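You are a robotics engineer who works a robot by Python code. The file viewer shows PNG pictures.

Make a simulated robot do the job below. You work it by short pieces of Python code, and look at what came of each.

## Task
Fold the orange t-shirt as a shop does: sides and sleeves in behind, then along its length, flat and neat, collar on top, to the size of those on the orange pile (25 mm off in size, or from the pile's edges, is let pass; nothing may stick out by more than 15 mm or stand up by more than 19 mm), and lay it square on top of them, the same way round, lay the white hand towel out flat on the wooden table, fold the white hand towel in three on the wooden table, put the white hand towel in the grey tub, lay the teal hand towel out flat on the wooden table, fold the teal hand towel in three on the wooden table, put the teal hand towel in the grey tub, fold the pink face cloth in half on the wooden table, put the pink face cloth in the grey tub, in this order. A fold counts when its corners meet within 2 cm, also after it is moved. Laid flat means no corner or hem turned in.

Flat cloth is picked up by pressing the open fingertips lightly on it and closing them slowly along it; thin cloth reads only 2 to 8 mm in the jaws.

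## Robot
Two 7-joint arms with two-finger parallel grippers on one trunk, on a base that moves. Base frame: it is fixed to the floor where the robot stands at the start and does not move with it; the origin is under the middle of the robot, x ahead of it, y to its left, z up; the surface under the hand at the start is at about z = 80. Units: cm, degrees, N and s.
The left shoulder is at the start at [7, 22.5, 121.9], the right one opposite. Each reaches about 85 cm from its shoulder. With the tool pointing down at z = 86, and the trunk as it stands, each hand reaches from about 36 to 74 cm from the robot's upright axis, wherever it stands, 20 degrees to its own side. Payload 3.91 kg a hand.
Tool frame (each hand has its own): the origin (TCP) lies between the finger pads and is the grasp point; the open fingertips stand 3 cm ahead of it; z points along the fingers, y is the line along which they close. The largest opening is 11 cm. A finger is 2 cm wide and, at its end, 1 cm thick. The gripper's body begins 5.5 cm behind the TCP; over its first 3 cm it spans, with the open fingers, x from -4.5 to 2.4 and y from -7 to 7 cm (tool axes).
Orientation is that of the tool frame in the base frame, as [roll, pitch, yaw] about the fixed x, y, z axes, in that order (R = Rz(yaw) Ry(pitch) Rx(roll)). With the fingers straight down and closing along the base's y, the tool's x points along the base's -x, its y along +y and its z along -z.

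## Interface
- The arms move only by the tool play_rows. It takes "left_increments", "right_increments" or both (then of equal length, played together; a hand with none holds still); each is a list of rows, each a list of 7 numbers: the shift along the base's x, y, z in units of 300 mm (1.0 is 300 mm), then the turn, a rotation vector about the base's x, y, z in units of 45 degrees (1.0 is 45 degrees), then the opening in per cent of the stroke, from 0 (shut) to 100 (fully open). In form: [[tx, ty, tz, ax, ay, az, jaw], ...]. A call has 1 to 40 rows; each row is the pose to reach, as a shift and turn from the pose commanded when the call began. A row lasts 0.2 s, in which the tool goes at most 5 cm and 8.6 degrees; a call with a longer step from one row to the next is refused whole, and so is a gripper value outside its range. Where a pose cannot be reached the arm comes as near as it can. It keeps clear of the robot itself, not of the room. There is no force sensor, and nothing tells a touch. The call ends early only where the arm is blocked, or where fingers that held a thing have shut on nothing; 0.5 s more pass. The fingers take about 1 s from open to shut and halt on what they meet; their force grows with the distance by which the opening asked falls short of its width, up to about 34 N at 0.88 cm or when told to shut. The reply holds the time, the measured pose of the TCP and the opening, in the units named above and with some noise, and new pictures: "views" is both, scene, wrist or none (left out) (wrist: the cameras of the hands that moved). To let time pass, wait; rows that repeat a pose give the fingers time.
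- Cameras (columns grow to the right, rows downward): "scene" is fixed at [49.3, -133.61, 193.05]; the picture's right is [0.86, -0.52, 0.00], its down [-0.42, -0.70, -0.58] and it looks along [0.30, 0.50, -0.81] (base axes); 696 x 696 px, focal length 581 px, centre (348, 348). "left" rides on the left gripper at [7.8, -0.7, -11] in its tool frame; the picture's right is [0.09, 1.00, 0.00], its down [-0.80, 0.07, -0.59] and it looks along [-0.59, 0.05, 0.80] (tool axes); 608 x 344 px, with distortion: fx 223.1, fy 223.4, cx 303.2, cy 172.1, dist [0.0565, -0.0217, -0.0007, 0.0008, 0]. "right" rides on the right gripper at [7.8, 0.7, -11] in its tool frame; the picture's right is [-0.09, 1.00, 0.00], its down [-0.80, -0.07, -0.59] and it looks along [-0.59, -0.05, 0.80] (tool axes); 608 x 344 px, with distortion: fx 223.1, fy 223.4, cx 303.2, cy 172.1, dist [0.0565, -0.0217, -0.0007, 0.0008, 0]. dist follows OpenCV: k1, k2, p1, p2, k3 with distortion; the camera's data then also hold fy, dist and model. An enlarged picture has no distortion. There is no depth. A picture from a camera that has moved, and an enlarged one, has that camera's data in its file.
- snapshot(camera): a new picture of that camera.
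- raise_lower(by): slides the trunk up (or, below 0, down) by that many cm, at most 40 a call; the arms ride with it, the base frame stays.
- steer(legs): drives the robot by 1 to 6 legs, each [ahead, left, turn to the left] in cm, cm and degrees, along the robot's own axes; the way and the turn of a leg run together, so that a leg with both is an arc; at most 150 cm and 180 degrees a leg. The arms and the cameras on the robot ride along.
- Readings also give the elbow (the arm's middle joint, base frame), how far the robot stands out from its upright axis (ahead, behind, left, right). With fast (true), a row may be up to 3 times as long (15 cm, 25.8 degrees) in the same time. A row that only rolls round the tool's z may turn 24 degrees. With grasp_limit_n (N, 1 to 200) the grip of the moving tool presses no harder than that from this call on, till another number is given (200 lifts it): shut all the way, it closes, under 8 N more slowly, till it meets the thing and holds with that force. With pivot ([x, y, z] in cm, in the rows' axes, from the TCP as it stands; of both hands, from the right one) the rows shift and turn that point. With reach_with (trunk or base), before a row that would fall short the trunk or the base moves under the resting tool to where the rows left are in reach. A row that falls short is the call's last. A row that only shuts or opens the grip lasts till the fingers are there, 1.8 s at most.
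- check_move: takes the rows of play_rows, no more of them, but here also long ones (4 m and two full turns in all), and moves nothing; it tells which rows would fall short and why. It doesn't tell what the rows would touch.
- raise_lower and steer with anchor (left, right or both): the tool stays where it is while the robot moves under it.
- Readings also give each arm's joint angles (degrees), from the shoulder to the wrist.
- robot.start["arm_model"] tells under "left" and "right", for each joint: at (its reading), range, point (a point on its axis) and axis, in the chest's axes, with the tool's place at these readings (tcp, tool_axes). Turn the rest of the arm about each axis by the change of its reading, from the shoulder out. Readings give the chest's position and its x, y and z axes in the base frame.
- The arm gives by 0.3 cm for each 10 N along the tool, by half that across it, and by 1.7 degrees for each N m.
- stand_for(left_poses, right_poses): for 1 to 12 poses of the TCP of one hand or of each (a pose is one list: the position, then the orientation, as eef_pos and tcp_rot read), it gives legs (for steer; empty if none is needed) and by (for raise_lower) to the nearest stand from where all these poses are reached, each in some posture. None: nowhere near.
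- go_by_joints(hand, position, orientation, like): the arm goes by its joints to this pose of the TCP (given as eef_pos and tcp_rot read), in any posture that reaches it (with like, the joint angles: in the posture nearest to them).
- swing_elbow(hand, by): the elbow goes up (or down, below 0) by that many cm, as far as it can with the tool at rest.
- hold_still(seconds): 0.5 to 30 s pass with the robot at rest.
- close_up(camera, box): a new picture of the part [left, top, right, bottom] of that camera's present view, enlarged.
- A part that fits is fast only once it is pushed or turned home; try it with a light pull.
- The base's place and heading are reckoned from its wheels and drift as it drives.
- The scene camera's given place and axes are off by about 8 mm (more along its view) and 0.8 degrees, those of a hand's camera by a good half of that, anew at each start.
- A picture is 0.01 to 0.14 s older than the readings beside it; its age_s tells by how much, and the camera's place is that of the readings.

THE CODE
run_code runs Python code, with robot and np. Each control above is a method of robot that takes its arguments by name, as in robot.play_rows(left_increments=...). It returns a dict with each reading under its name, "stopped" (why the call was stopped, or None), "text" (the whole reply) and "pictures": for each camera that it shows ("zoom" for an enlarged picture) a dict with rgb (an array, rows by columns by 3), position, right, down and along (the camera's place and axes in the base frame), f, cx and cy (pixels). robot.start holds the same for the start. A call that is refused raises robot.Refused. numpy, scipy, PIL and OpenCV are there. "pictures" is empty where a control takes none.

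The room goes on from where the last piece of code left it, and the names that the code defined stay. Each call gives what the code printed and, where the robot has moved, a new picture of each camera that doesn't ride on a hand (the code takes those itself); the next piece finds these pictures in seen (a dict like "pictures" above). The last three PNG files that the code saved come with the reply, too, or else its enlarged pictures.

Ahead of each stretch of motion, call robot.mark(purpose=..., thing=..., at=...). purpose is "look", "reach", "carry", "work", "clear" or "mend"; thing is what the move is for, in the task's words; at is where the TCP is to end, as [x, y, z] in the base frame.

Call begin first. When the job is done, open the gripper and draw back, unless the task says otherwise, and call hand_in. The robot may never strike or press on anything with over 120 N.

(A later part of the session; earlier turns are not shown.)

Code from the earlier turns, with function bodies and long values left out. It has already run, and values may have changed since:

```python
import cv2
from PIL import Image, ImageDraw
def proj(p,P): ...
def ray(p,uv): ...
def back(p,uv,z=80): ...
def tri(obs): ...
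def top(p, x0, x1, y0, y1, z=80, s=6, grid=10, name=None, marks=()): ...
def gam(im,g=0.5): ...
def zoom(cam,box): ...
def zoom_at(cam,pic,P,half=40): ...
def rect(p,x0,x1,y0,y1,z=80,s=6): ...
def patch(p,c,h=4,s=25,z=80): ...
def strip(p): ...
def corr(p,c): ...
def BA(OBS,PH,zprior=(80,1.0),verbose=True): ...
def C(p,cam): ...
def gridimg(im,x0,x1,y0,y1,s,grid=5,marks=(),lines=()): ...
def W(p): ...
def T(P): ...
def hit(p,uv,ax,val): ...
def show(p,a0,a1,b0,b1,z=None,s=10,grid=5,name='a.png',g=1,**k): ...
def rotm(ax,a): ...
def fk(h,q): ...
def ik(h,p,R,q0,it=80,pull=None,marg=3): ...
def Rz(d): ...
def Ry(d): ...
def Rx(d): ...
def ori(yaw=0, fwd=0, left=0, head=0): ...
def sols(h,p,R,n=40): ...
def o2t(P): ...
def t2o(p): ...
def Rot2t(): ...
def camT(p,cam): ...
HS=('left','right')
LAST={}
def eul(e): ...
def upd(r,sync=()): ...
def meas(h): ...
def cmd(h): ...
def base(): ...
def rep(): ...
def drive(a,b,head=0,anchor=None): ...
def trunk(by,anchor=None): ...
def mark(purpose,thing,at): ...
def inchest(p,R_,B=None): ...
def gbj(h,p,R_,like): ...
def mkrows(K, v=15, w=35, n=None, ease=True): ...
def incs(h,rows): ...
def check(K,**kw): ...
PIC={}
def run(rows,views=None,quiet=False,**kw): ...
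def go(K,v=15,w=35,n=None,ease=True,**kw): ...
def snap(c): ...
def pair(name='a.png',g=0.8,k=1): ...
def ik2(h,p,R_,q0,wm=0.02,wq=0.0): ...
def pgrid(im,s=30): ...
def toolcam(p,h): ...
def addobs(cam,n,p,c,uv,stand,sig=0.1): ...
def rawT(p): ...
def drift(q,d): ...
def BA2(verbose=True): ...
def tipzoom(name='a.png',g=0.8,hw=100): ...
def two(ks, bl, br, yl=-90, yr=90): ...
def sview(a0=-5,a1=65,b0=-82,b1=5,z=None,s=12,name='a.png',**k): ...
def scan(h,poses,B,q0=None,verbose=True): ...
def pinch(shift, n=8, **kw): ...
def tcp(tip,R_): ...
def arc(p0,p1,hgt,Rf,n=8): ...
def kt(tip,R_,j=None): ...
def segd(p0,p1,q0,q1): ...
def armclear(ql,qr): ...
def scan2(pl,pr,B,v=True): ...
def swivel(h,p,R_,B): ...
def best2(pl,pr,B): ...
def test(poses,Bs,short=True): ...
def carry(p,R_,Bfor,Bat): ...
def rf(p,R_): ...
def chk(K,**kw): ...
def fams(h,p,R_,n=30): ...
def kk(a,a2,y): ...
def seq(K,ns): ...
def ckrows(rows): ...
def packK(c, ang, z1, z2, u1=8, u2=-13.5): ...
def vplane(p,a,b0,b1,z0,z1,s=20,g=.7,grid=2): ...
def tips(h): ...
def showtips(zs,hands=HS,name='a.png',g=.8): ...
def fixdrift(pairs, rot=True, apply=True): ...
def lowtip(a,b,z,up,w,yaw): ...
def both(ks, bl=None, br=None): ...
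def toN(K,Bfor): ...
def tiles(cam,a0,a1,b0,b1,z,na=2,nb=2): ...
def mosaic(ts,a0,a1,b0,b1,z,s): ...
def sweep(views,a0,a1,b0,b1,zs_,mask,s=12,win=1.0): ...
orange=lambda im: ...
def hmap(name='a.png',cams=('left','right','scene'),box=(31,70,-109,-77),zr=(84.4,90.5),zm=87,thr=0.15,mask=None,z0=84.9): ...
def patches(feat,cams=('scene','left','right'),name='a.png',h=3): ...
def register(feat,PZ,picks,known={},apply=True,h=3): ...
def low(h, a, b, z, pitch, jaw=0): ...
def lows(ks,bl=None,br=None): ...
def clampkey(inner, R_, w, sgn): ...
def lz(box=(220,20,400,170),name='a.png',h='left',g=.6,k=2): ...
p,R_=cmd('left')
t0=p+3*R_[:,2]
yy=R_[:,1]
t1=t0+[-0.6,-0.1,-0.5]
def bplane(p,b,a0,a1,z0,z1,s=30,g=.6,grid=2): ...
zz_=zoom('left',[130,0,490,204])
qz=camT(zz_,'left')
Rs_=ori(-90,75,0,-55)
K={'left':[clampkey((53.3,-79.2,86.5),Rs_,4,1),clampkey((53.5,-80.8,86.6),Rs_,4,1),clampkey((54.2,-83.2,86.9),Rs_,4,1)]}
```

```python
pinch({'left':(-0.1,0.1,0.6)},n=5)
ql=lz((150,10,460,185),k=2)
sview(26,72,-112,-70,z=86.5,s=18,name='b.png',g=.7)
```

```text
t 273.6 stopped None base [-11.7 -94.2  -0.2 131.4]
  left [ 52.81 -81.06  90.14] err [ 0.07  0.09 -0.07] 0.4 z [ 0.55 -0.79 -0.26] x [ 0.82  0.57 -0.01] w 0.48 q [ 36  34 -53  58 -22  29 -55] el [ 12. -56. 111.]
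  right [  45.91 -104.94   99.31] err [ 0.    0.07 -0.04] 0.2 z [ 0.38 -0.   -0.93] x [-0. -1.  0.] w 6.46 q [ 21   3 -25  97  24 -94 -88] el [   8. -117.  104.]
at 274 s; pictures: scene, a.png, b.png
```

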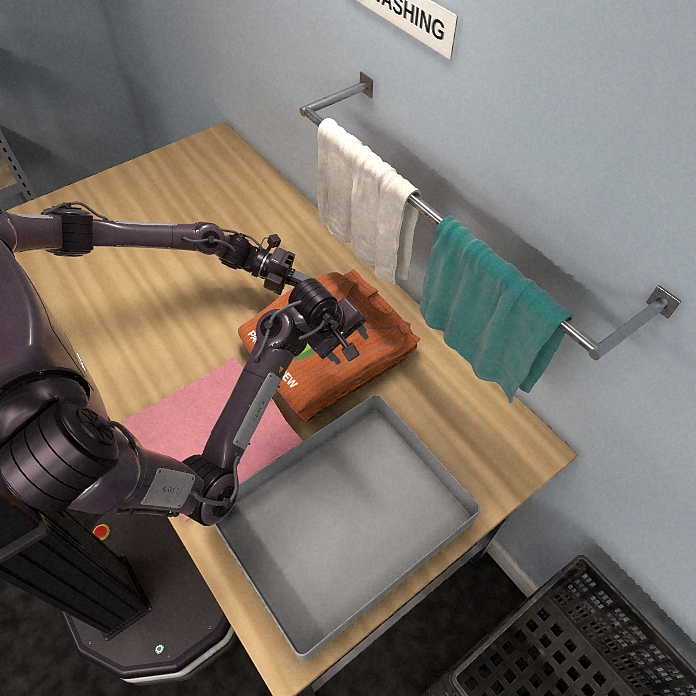

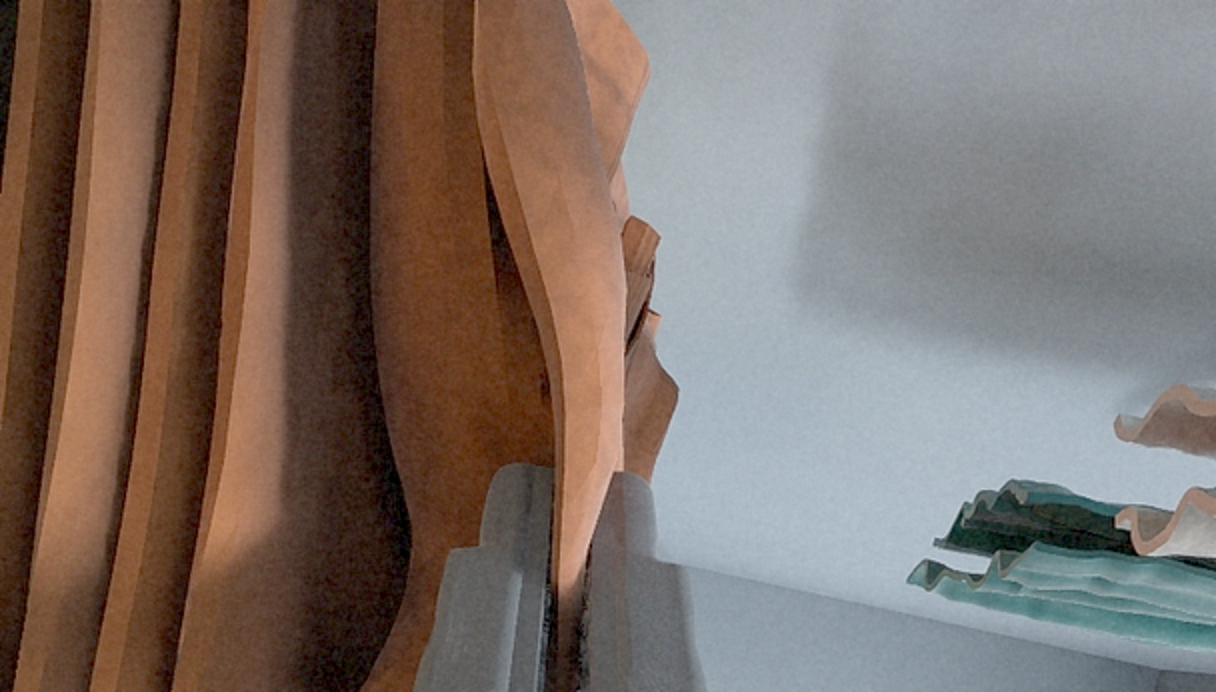

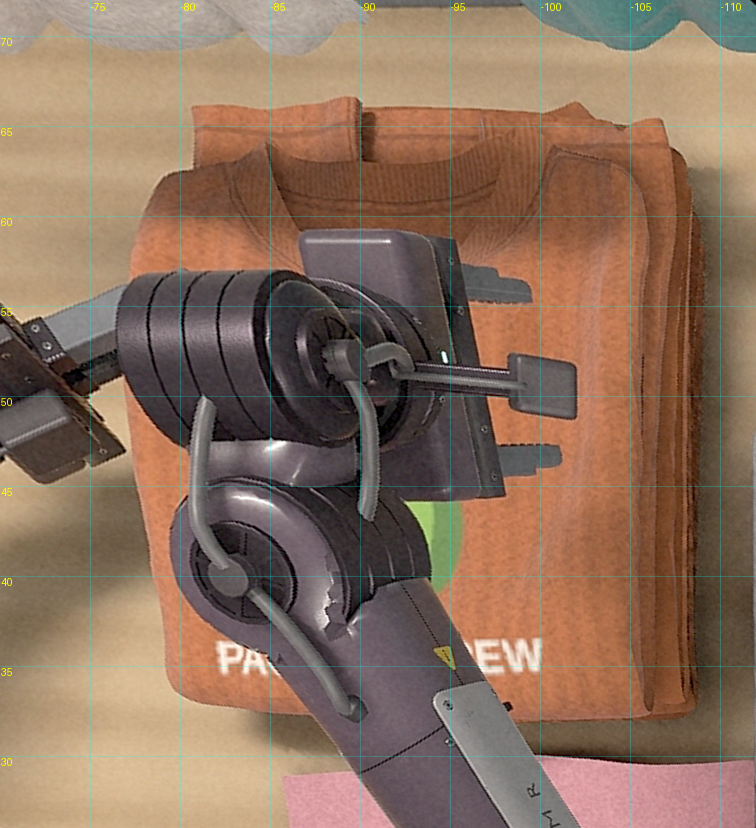

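```python
p,R_=cmd('left');t0=p+3*R_[:,2];print(t0)
mark('mend','orange t-shirt',p+[3.2,-0.3,1.2])
go({'left':[kt(t0+[0.5,0.3,1.8],R_),kt(t0+[3.2,-0.3,1.5],Rz(-2)@R_)]},n=6)
ql=lz((150,10,460,185),k=2)
sview(26,72,-112,-70,z=86.5,s=18,name='b.png',g=.7)
```

```text
[ 54.39690501 -83.5240243   89.43185165]
t 275.3 stopped None base [-11.7 -94.2  -0.2 131.4]
  left [ 56.11 -81.36  91.61] err [ 0.1   0.04 -0.1 ] 0.2 z [ 0.52 -0.81 -0.26] x [ 0.84  0.54 -0.  ] w 0.48 q [ 44  29 -57  48 -26  34 -56] el [ 15. -58. 113.]
  right [  45.92 -104.96   99.3 ] err [ 0.01  0.05 -0.05] 0.2 z [ 0.38 -0.   -0.93] x [-0. -1.  0.] w 6.46 q [ 21   3 -25  97  24 -94 -88] el [   8. -117.  104.]
at 276 s; pictures: scene, a.png, b.png
```

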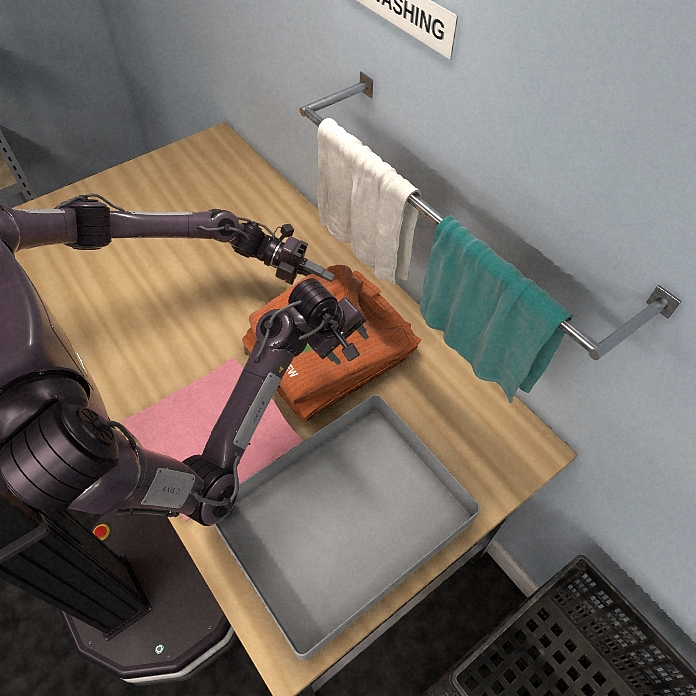

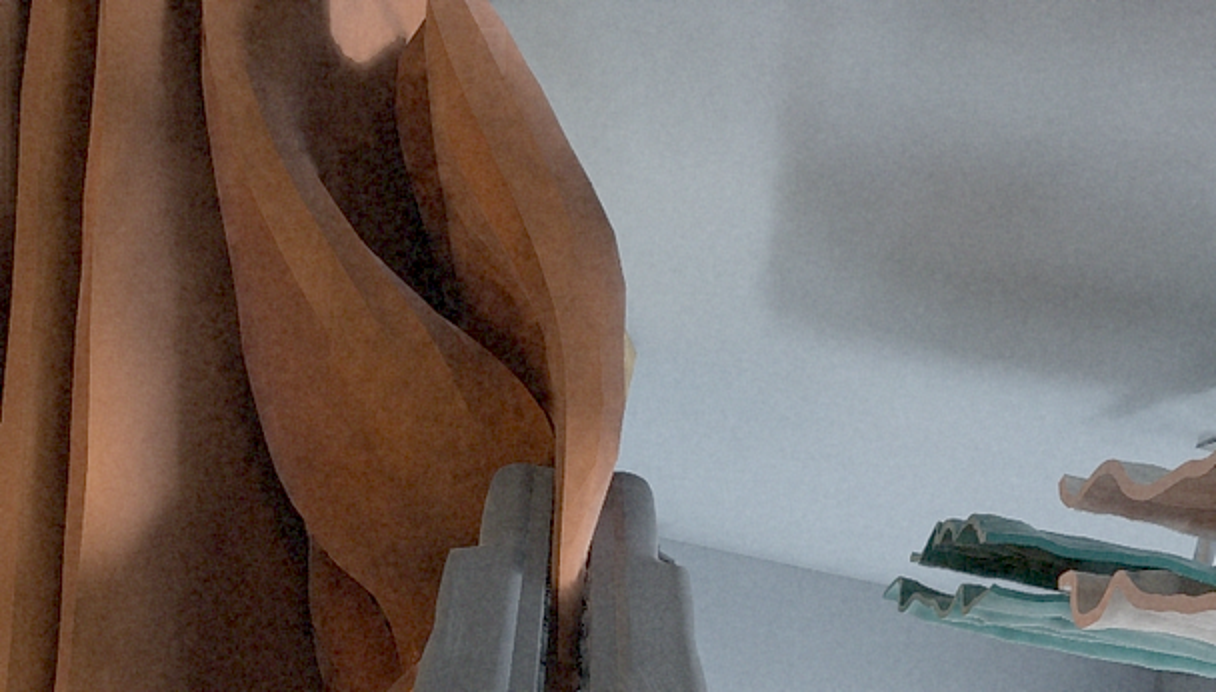

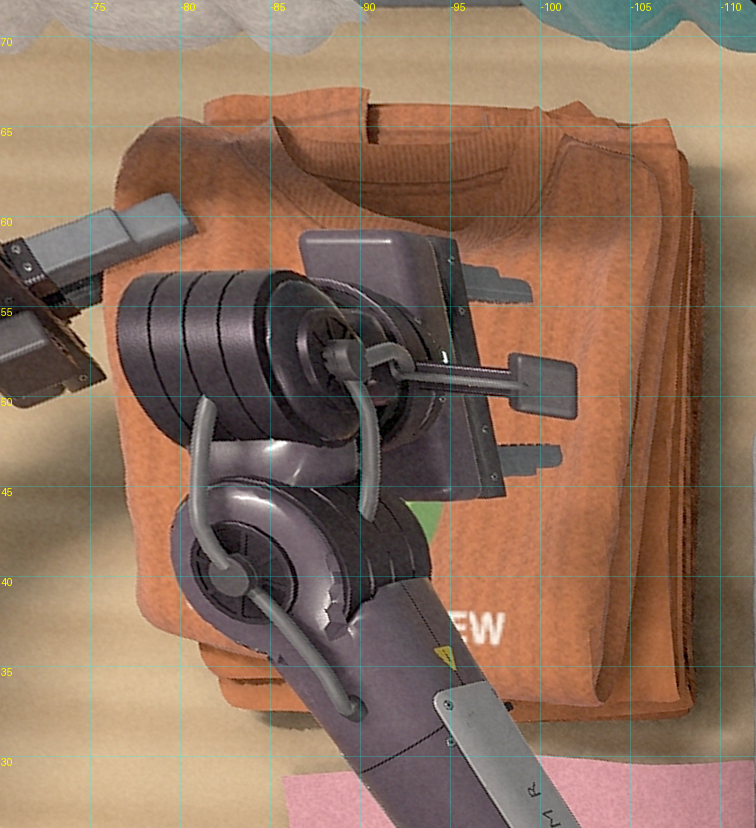

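```python
mark('mend','orange t-shirt',p+[-0.6,0.6,0])
go({'left':[kt(t0+[1.5,0,0.6],Rz(0)@R_),kt(t0+[-0.7,0.5,-0.2],Rz(1.5)@R_)]},n=7)
ql=lz((150,10,460,185),k=2)
sview(26,72,-112,-70,z=86.5,s=18,name='b.png',g=.7)
```

```text
t 278.2 stopped None base [-11.7 -94.2  -0.2 131.4]
  left [ 52.06 -80.61  89.91] err [ 0.09  0.08 -0.1 ] 0.4 z [ 0.57 -0.78 -0.26] x [ 0.81  0.59 -0.  ] w 0.48 q [ 34  35 -52  62 -21  28 -55] el [ 10. -56. 111.]
  right [  45.92 -104.94   99.3 ] err [ 0.01  0.07 -0.05] 0.2 z [ 0.38 -0.   -0.93] x [-0. -1.  0.] w 6.46 q [ 21   3 -25  97  24 -94 -88] el [   8. -117.  104.]
at 278 s; pictures: scene, a.png, b.png
```

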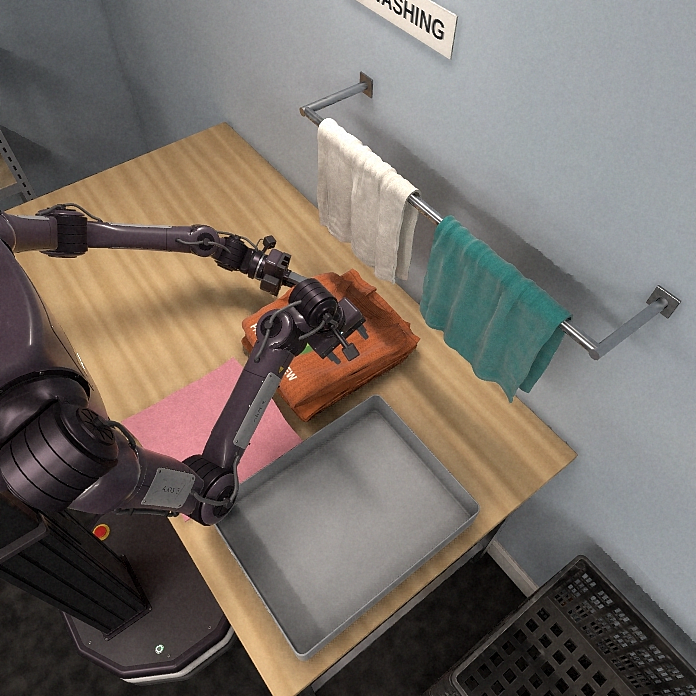

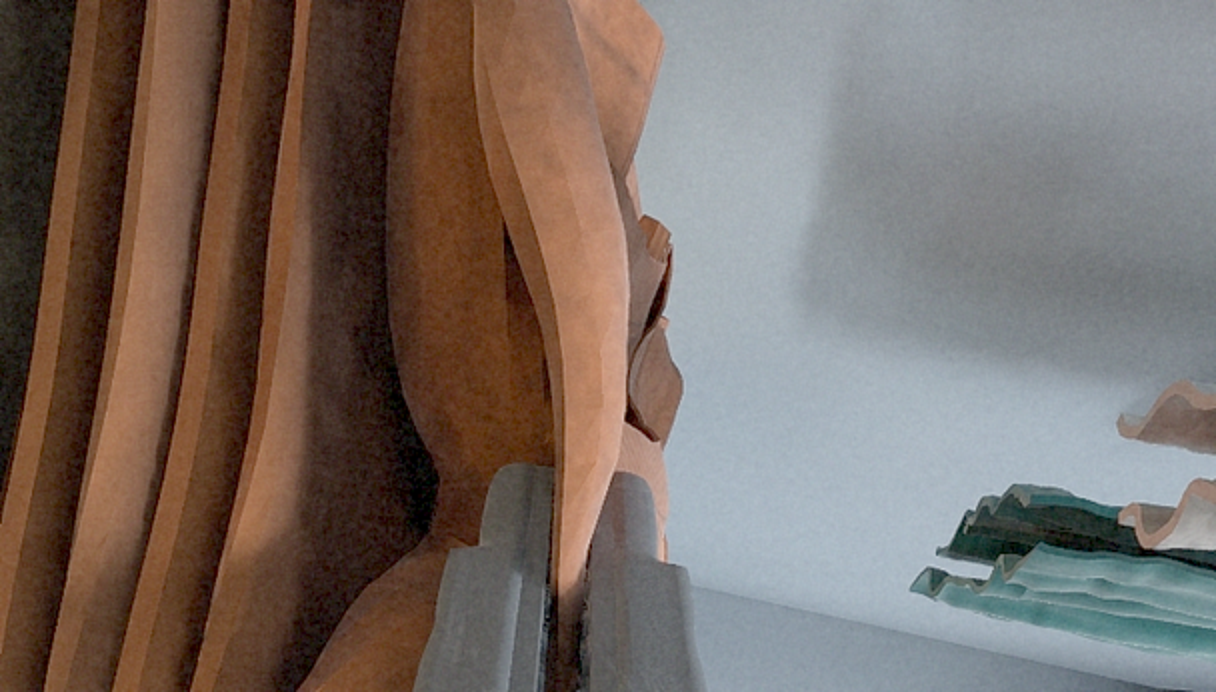

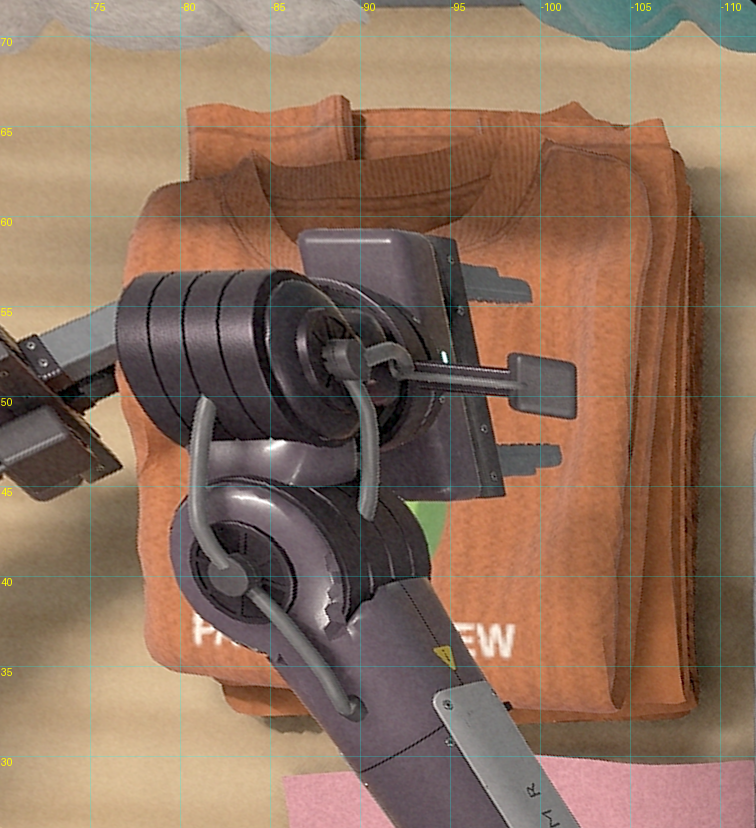

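```python
p,R_=cmd('left');t1=p+3*R_[:,2];yy=R_[:,1]
out=np.array([-0.2,1.0,0])
K={'left':[kt(t1+yy*0.3+out*0.6,R_,14),kt(t1+yy*1.0+out*1.2+[0,0,0.3],R_,24),kt(t1+yy*1.1+out*1.2+[0,0,0.9],R_,24)]}
run(seq(K,[2,2,2]))
ql=lz((130,0,490,204),k=2)
sview(26,72,-112,-70,z=86.5,s=18,name='b.png',g=.7)
```

```text
t 279.8 stopped None base [-11.7 -94.2  -0.2 131.4]
  left [ 51.92 -79.65  91.94] err [ 0.01  0.07 -0.03] 0.3 z [ 0.58 -0.78 -0.26] x [ 0.8  0.6 -0. ] w 2.69 q [ 33  38 -50  66 -22  26 -53] el [ 10. -54. 111.]
  right [  45.9  -104.93   99.31] err [-0.01  0.08 -0.04] 0.2 z [ 0.38 -0.   -0.93] x [-0. -1.  0.] w 6.46 q [ 21   3 -25  97  24 -94 -88] el [   8. -117.  104.]
at 280 s; pictures: scene, a.png, b.png
```

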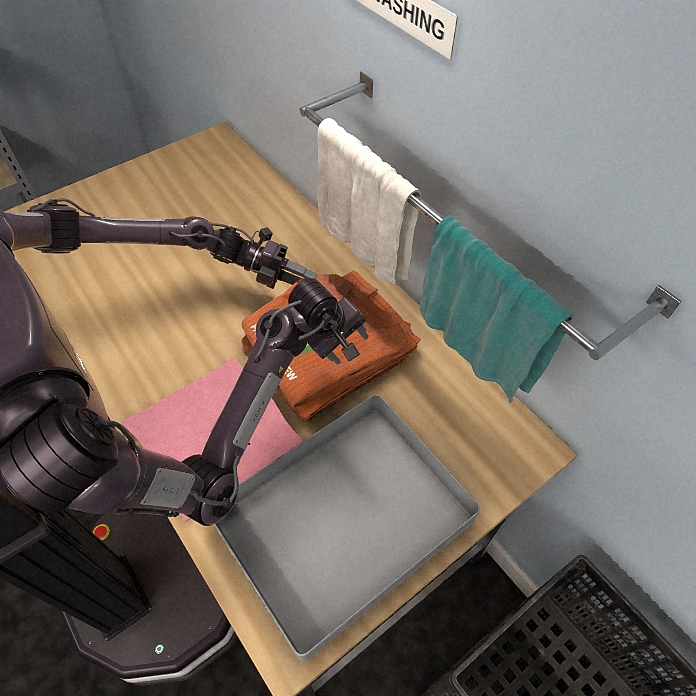

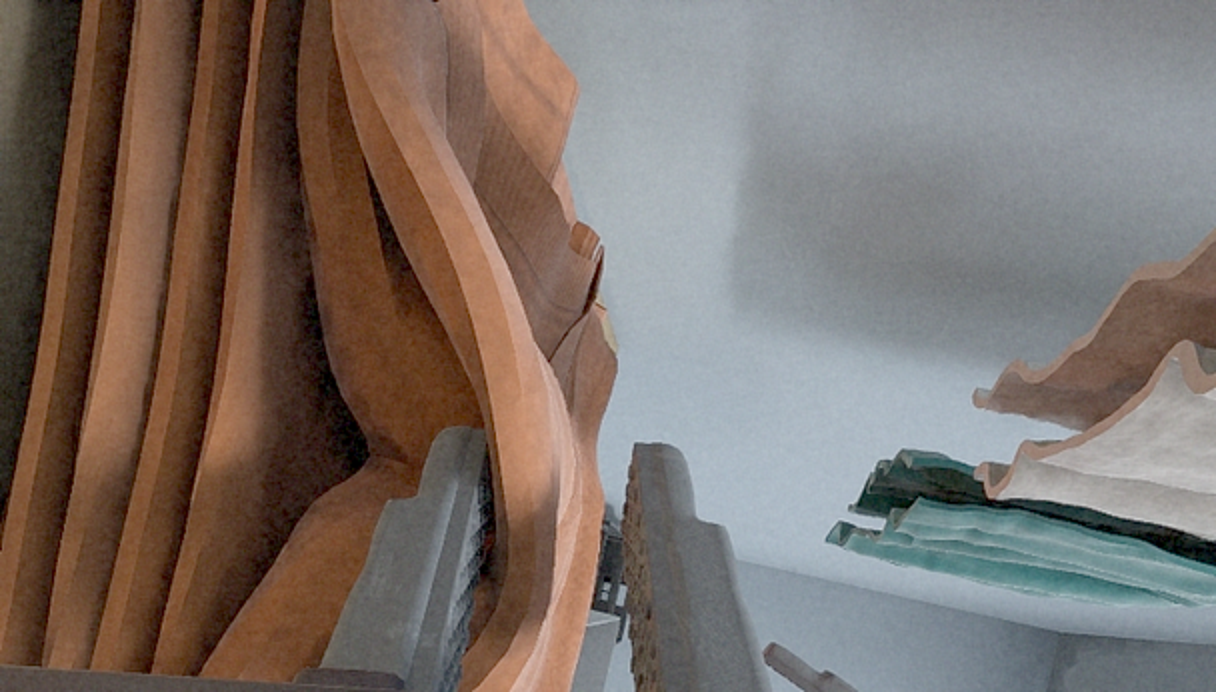

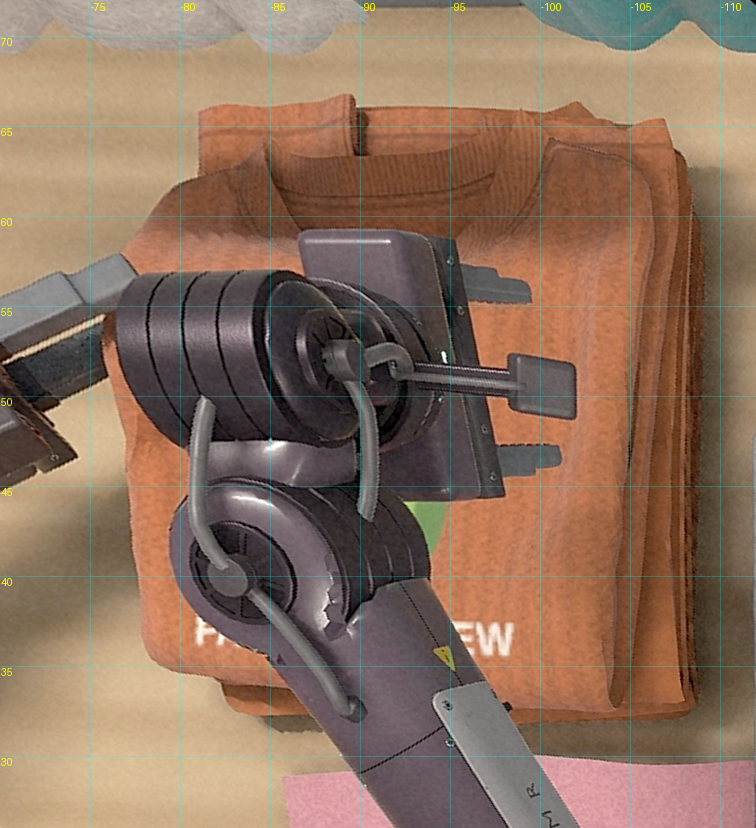

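```python
p,R_=cmd('left');yy=R_[:,1]
pinch({'left':-yy*1.1},n=4)
ql=lz((230,90,380,175),k=2,g=.5)
```

```text
t 281.4 stopped None base [-11.7 -94.2  -0.2 131.4]
  left [ 51.82 -79.44  90.84] err [ 0.09  0.06 -0.07] 0.3 z [ 0.58 -0.77 -0.26] x [ 0.8  0.6 -0. ] w 0.41 q [ 33  37 -51  64 -21  27 -54] el [ 10. -55. 111.]
  right [  45.9  -104.94   99.31] err [-0.01  0.07 -0.04] 0.2 z [ 0.38 -0.   -0.93] x [-0. -1.  0.] w 6.46 q [ 21   3 -25  97  24 -94 -88] el [   8. -117.  104.]
at 281 s; pictures: scene, a.png
```

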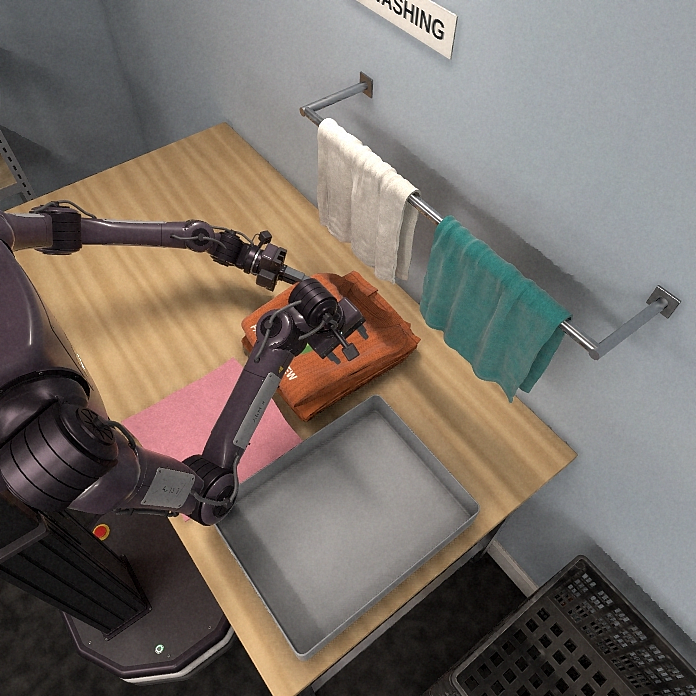

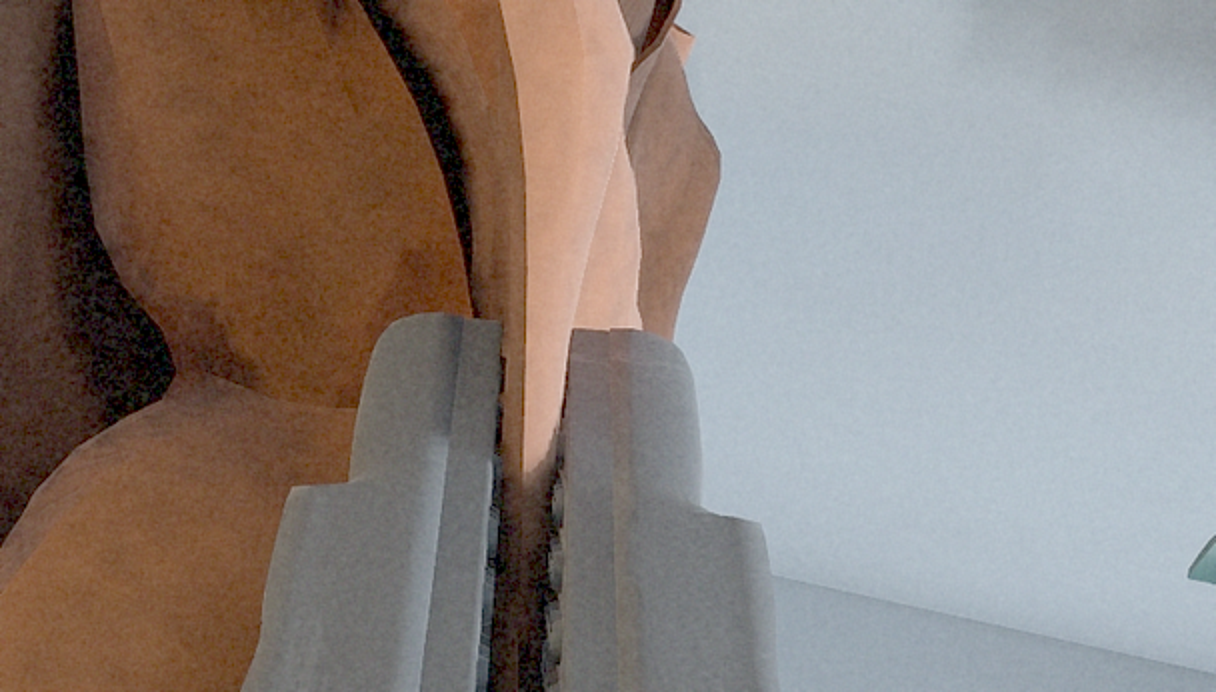

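```python
p,R_=cmd('left');t2=p+3*R_[:,2];print(t2)
go({'left':[kt(t2+[0.3,0.2,2.6],R_)]},n=4)
ql=lz((100,0,520,238),k=2,g=.5)
sview(26,72,-112,-70,z=86.5,s=18,name='b.png',g=.7)
```

```text
[ 53.45690501 -81.8240243   90.13185165]
t 282.6 stopped None base [-11.7 -94.2  -0.2 131.4]
  left [ 52.08 -79.25  93.46] err [ 0.05  0.05 -0.05] 0.3 z [ 0.58 -0.77 -0.26] x [ 0.8  0.6 -0. ] w 0.41 q [ 33  40 -50  69 -22  24 -52] el [ 10. -54. 112.]
  right [  45.91 -104.94   99.31] err [ 0.    0.07 -0.04] 0.2 z [ 0.38 -0.   -0.93] x [-0. -1.  0.] w 6.46 q [ 21   3 -25  97  24 -94 -88] el [   8. -117.  104.]
at 283 s; pictures: scene, a.png, b.png
```

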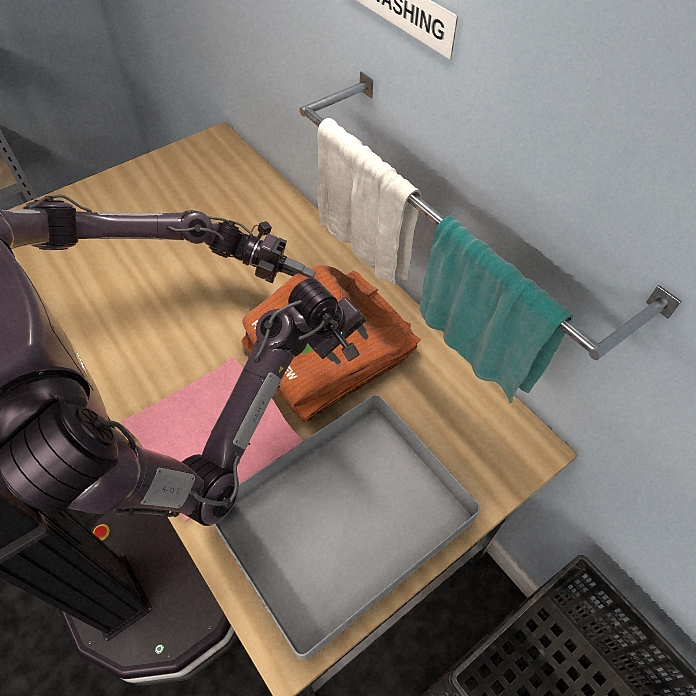

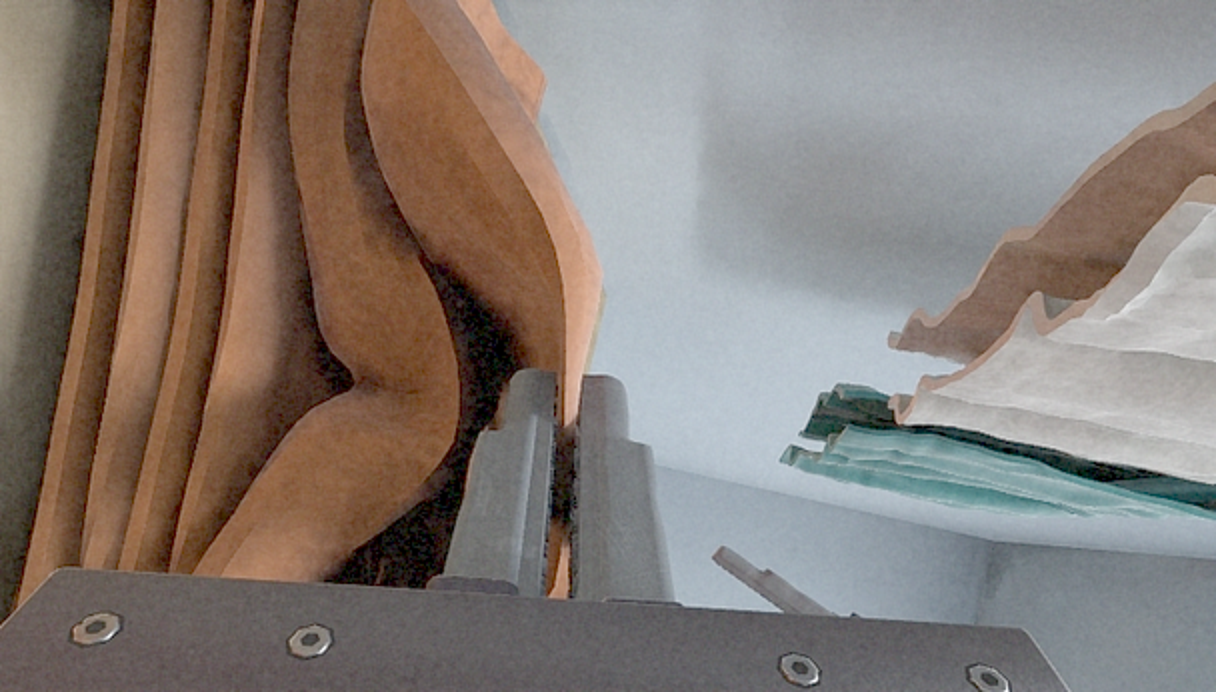

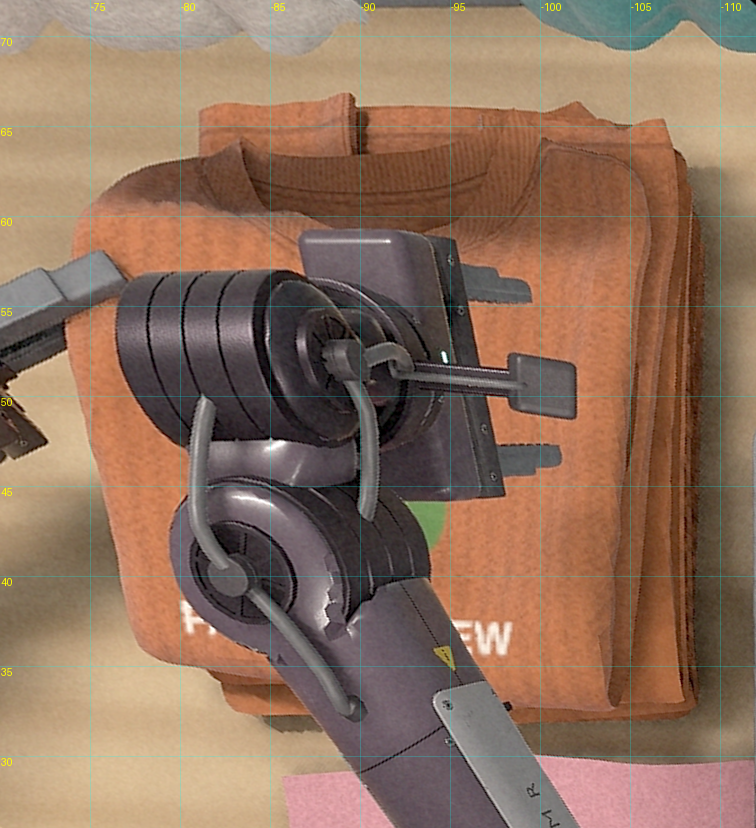

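```python
B=base();qL=np.array(LAST['left_joint angles'],float)
for az in(0,15,25):
    Rr=ori(90,68,0,az);print(az,Rr[:,1].round(2))
    o=scan('right',[kt((38,-99,95),ori(90,45,0,az/2))[:2],clampkey((30,-88,87),Rr,4.6,-1)[:2],clampkey((37,-86.5,85),Rr,4.6,-1)[:2],clampkey((33,-88,86.5),Rr,1,-1)[:2]],B)
    print([round(armclear(qL,k[0]),1) for k in o])
    print(chk({'right':[kt((38,-99,95),ori(90,45,0,az/2)),clampkey((30,-88,87),Rr,4.6,-1),clampkey((37,-86.5,85),Rr,4.6,-1),clampkey((33,-88,86.5),Rr,1,-1)]}))
```

```text
0 [-0.37  0.   -0.93]
   right [ 35.9 -99.   97.1] [ 23  27 -70 113  53 -75 -70] err 0.0 marg 31 el [   7. -128.  106.]
   right [ 28.1 -88.   90.3] [-10  -2 -64  90  64 -12 -92] err 0.0 marg 20 el [  -9. -113.  102.]
   right [ 35.1 -86.5  88.3] [  5  -5 -66  75  62 -20 -81] err 0.0 marg 18 el [  -2. -112.  102.]
   right [ 30.4 -88.   88.1] [ -6  -3 -63  83  62 -13 -87] err 0.0 marg 20 el [  -7. -113.  102.]
[np.float64(19.1), np.float64(18.6), np.float64(12.1), np.float64(16.7)]
(12, 'every row is in reach')
15 [-0.36 -0.1  -0.93]
   right [ 35.9 -99.3  97.1] [  7  22 -51 116  38 -68 -80] err 0.0 marg 28 el [  -0. -126.  103.]
   right [ 28.1 -88.5  90.3] [ -5  13 -67  99  51 -20 -86] err 0.0 marg 33 el [  -7. -121.  102.]
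   right [ 35.1 -87.   88.3] [  0   5 -59  87  41 -19 -83] err 0.0 marg 28 el [  -4. -118.  101.]
   right [ 30.5 -88.7  88.1] [ -9   8 -57  94  41 -14 -88] err 0.0 marg 31 el [  -9. -119.  102.]
[np.float64(19.6), np.float64(19.7), np.float64(13.3), np.float64(17.9)]
(12, 'every row is in reach')
25 [-0.34 -0.16 -0.93]
   right [ 35.9 -99.5  97.1] [ -1  17 -40 118  25 -65 -84] err 0.0 marg 26 el [  -4. -124.  102.]
   right [ 28.3 -88.8  90.3] [-13  15 -54 105  30 -17 -89] err 0.0 marg 38 el [ -10. -123.  103.]
   right [ 35.3 -87.3  88.3] [ -5   8 -49  92  22 -16 -85] err 0.0 marg 31 el [  -6. -119.  101.]
   right [ 30.6 -89.1  88.1] [-13  11 -48  99  23 -14 -89] err 0.0 marg 34 el [ -10. -121.  102.]
[np.float64(19.9), np.float64(20.3), np.float64(13.9), np.float64(18.5)]
(12, 'every row is in reach')
at 287 s; pictures: scene
```

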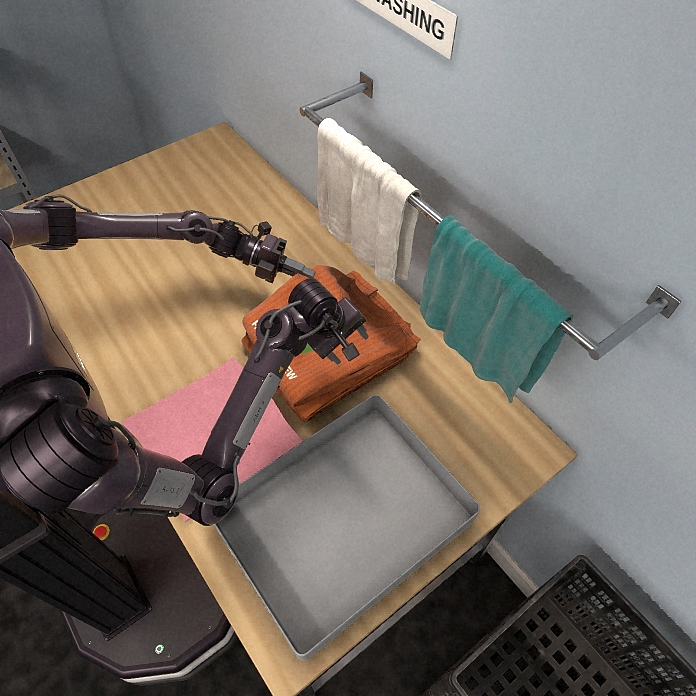

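```python
Rr=ori(90,66,0,12)
mark('mend','orange t-shirt',(28.5,-86,90))
K={'right':[kt((38,-98,95),ori(90,45,0,6),50),clampkey((31,-90,90),ori(90,62,0,11),4.6,-1),clampkey((30.3,-85.5,86.8),Rr,4.6,-1)]}
print(chk(K));go(K,v=15,w=36)
qr=lz((180,20,450,173),h='right',k=2,g=.6)
sview(26,72,-112,-70,z=86.5,s=18,name='b.png',g=.7)
```

```text
(10, 'every row is in reach')
t 290.7 stopped None base [-11.7 -94.2  -0.2 131.3]
  left [ 52.08 -79.26  93.46] err [ 0.05  0.04 -0.05] 0.3 z [ 0.58 -0.77 -0.26] x [ 0.8  0.6 -0. ] w 0.41 q [ 33  40 -50  69 -22  24 -52] el [ 10. -54. 112.]
  right [ 28.56 -85.96  90.  ] err [ 0.03 -0.08 -0.12] 0.2 z [ 0.89  0.19 -0.41] x [ 0.21 -0.98  0.  ] w 4.56 q [ 16  11 -92  92  71 -37 -75] el [   4. -120.  103.]
at 291 s; pictures: scene, a.png, b.png
```

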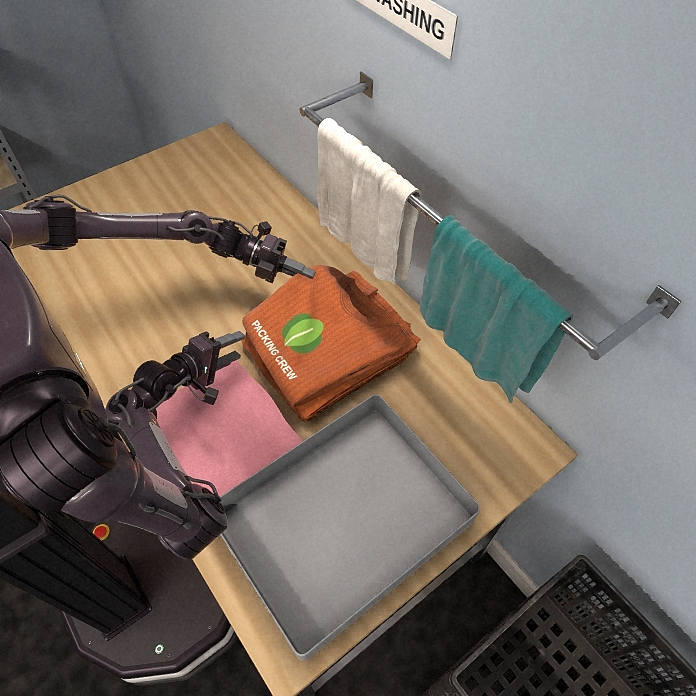

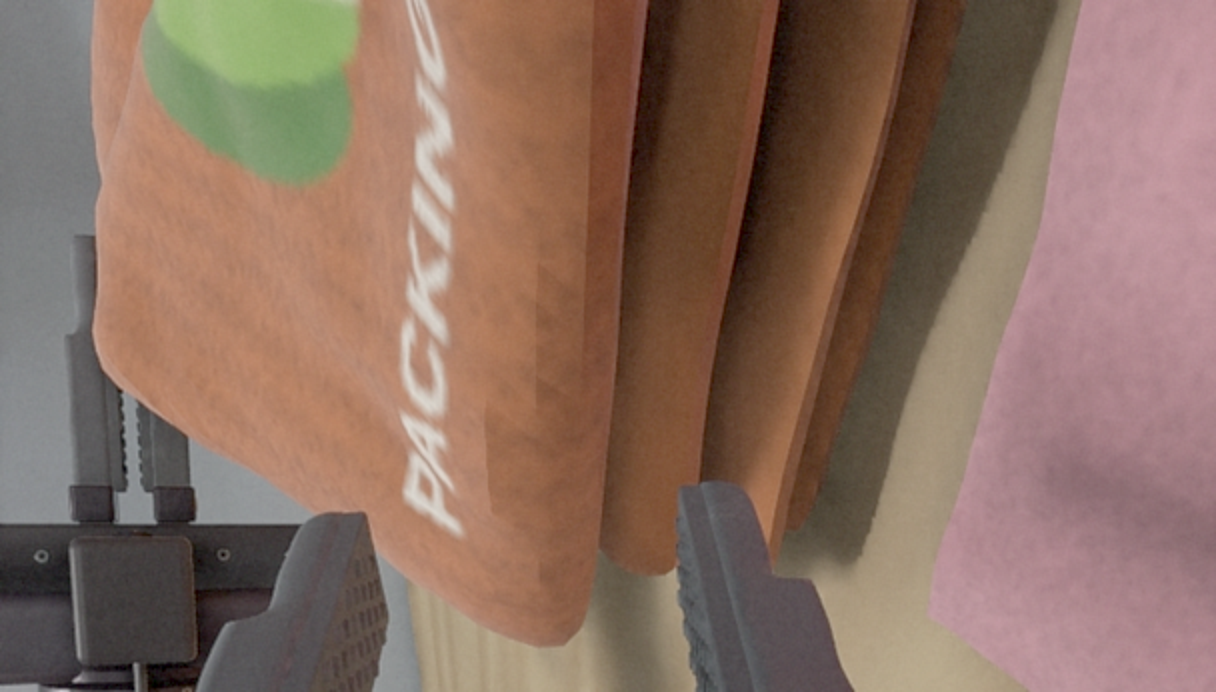

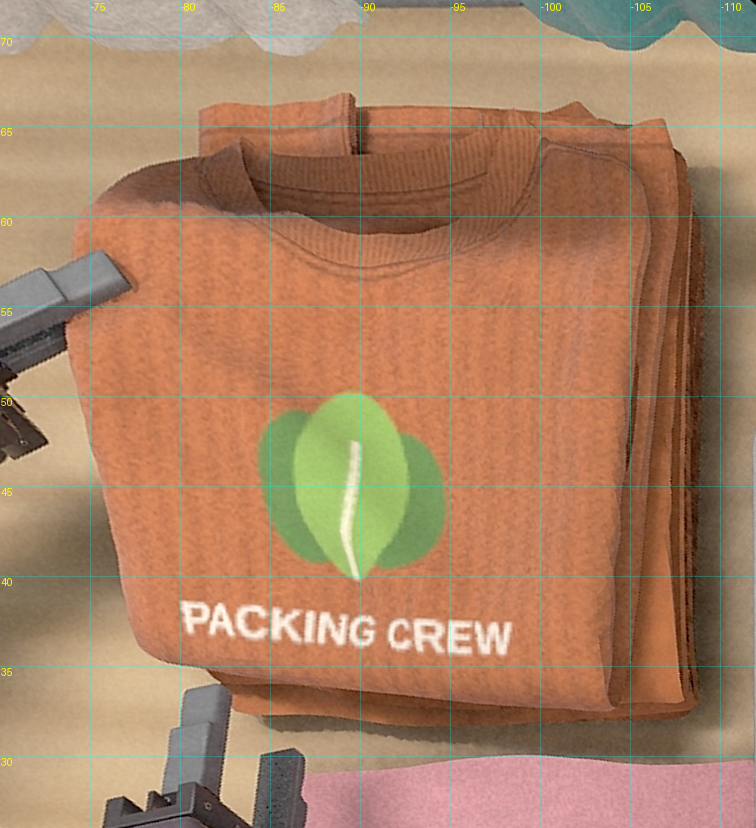

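```python
def line_at(q,p1,p2,b,As):
    n=np.cross(ray(q,p1),ray(q,p2));c=q['position']
    return [(a,round(float(c[2]-(n[0]*(a-c[0])+n[1]*(b-c[1]))/n[2]),2)) for a in As]
print(qr['position'])
h=lambda u,v:(u/2,v/2)
print('pack low sil',line_at(qr,h(618,300),h(603,500),-84.5,[33,34,35,36,37]))
print('pile top nose',line_at(qr,h(727,300),h(700,470),-84.5,[32,33,34,35]))
print('pile 2 nose',line_at(qr,h(835,300),h(790,480),-84.5,[32,33,34,35]))
qs=camT(PIC['zs'],'scene');showtips(PIC['zs'],HS,'a.png')
```

```text
[ 20.00957066 -95.62594639  93.38323922]
pack low sil [(33, 86.42), (34, 85.86), (35, 85.3), (36, 84.74), (37, 84.18)]
pile top nose [(32, 85.16), (33, 84.44), (34, 83.73), (35, 83.02)]
pile 2 nose [(32, 83.18), (33, 82.28), (34, 81.39), (35, 80.5)]
left (-1, -1) [ 53.  -82.1  92.5] 321.9 186.4
left (-1, 1) [ 54.5 -81.   92.5] 328.7 171.2
left (1, -1) [ 53.1 -82.2  92.9] 322.8 183.7
left (1, 1) [ 54.6 -81.1  92.9] 329.6 168.4
right (-1, -1) [ 32.  -84.3  90.9] 132.0 326.8
right (-1, 1) [ 32.3 -86.1  90.9] 147.4 338.8
right (1, -1) [ 30.1 -84.7  86.7] 123.3 368.5
right (1, 1) [ 30.5 -86.5  86.7] 138.4 380.6
at 291 s; pictures: a.png
```

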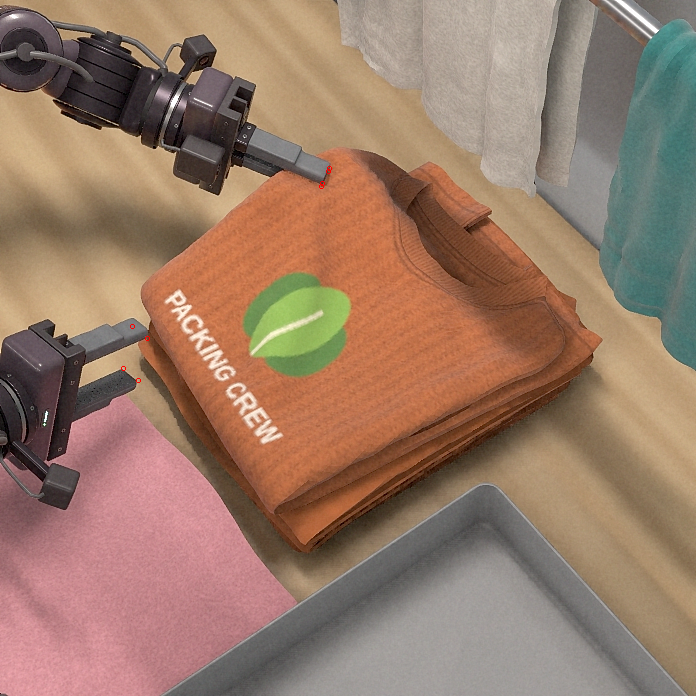

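```python
mark('mend','orange t-shirt',(35,-84.8,88.3))
K={'right':[clampkey((33.2,-84.9,86.1),ori(90,66,0,10),4.6,-1),clampkey((35.2,-84.5,85.1),ori(90,68,0,9),4.6,-1),clampkey((37.3,-84.2,85.05),ori(90,71,0,8),4.6,-1)]}
print(chk(K));go(K,v=6)
qr=lz((180,60,450,213),h='right',k=2,g=.6)
```

```text
(4, 'every row is in reach')
t 293.8 stopped None base [-11.7 -94.2  -0.2 131.4]
  left [ 52.07 -79.25  93.46] err [ 0.04  0.05 -0.05] 0.3 z [ 0.58 -0.77 -0.26] x [ 0.8  0.6 -0. ] w 0.41 q [ 33  40 -50  69 -22  24 -52] el [ 10. -54. 112.]
  right [ 35.19 -84.54  88.11] err [-0.05 -0.05 -0.09] 0.3 z [ 0.94  0.13 -0.32] x [ 0.14 -0.99  0.  ] w 4.56 q [ 20   3 -88  74  66 -32 -64] el [   6. -116.  103.]
at 294 s; pictures: scene, a.png
```

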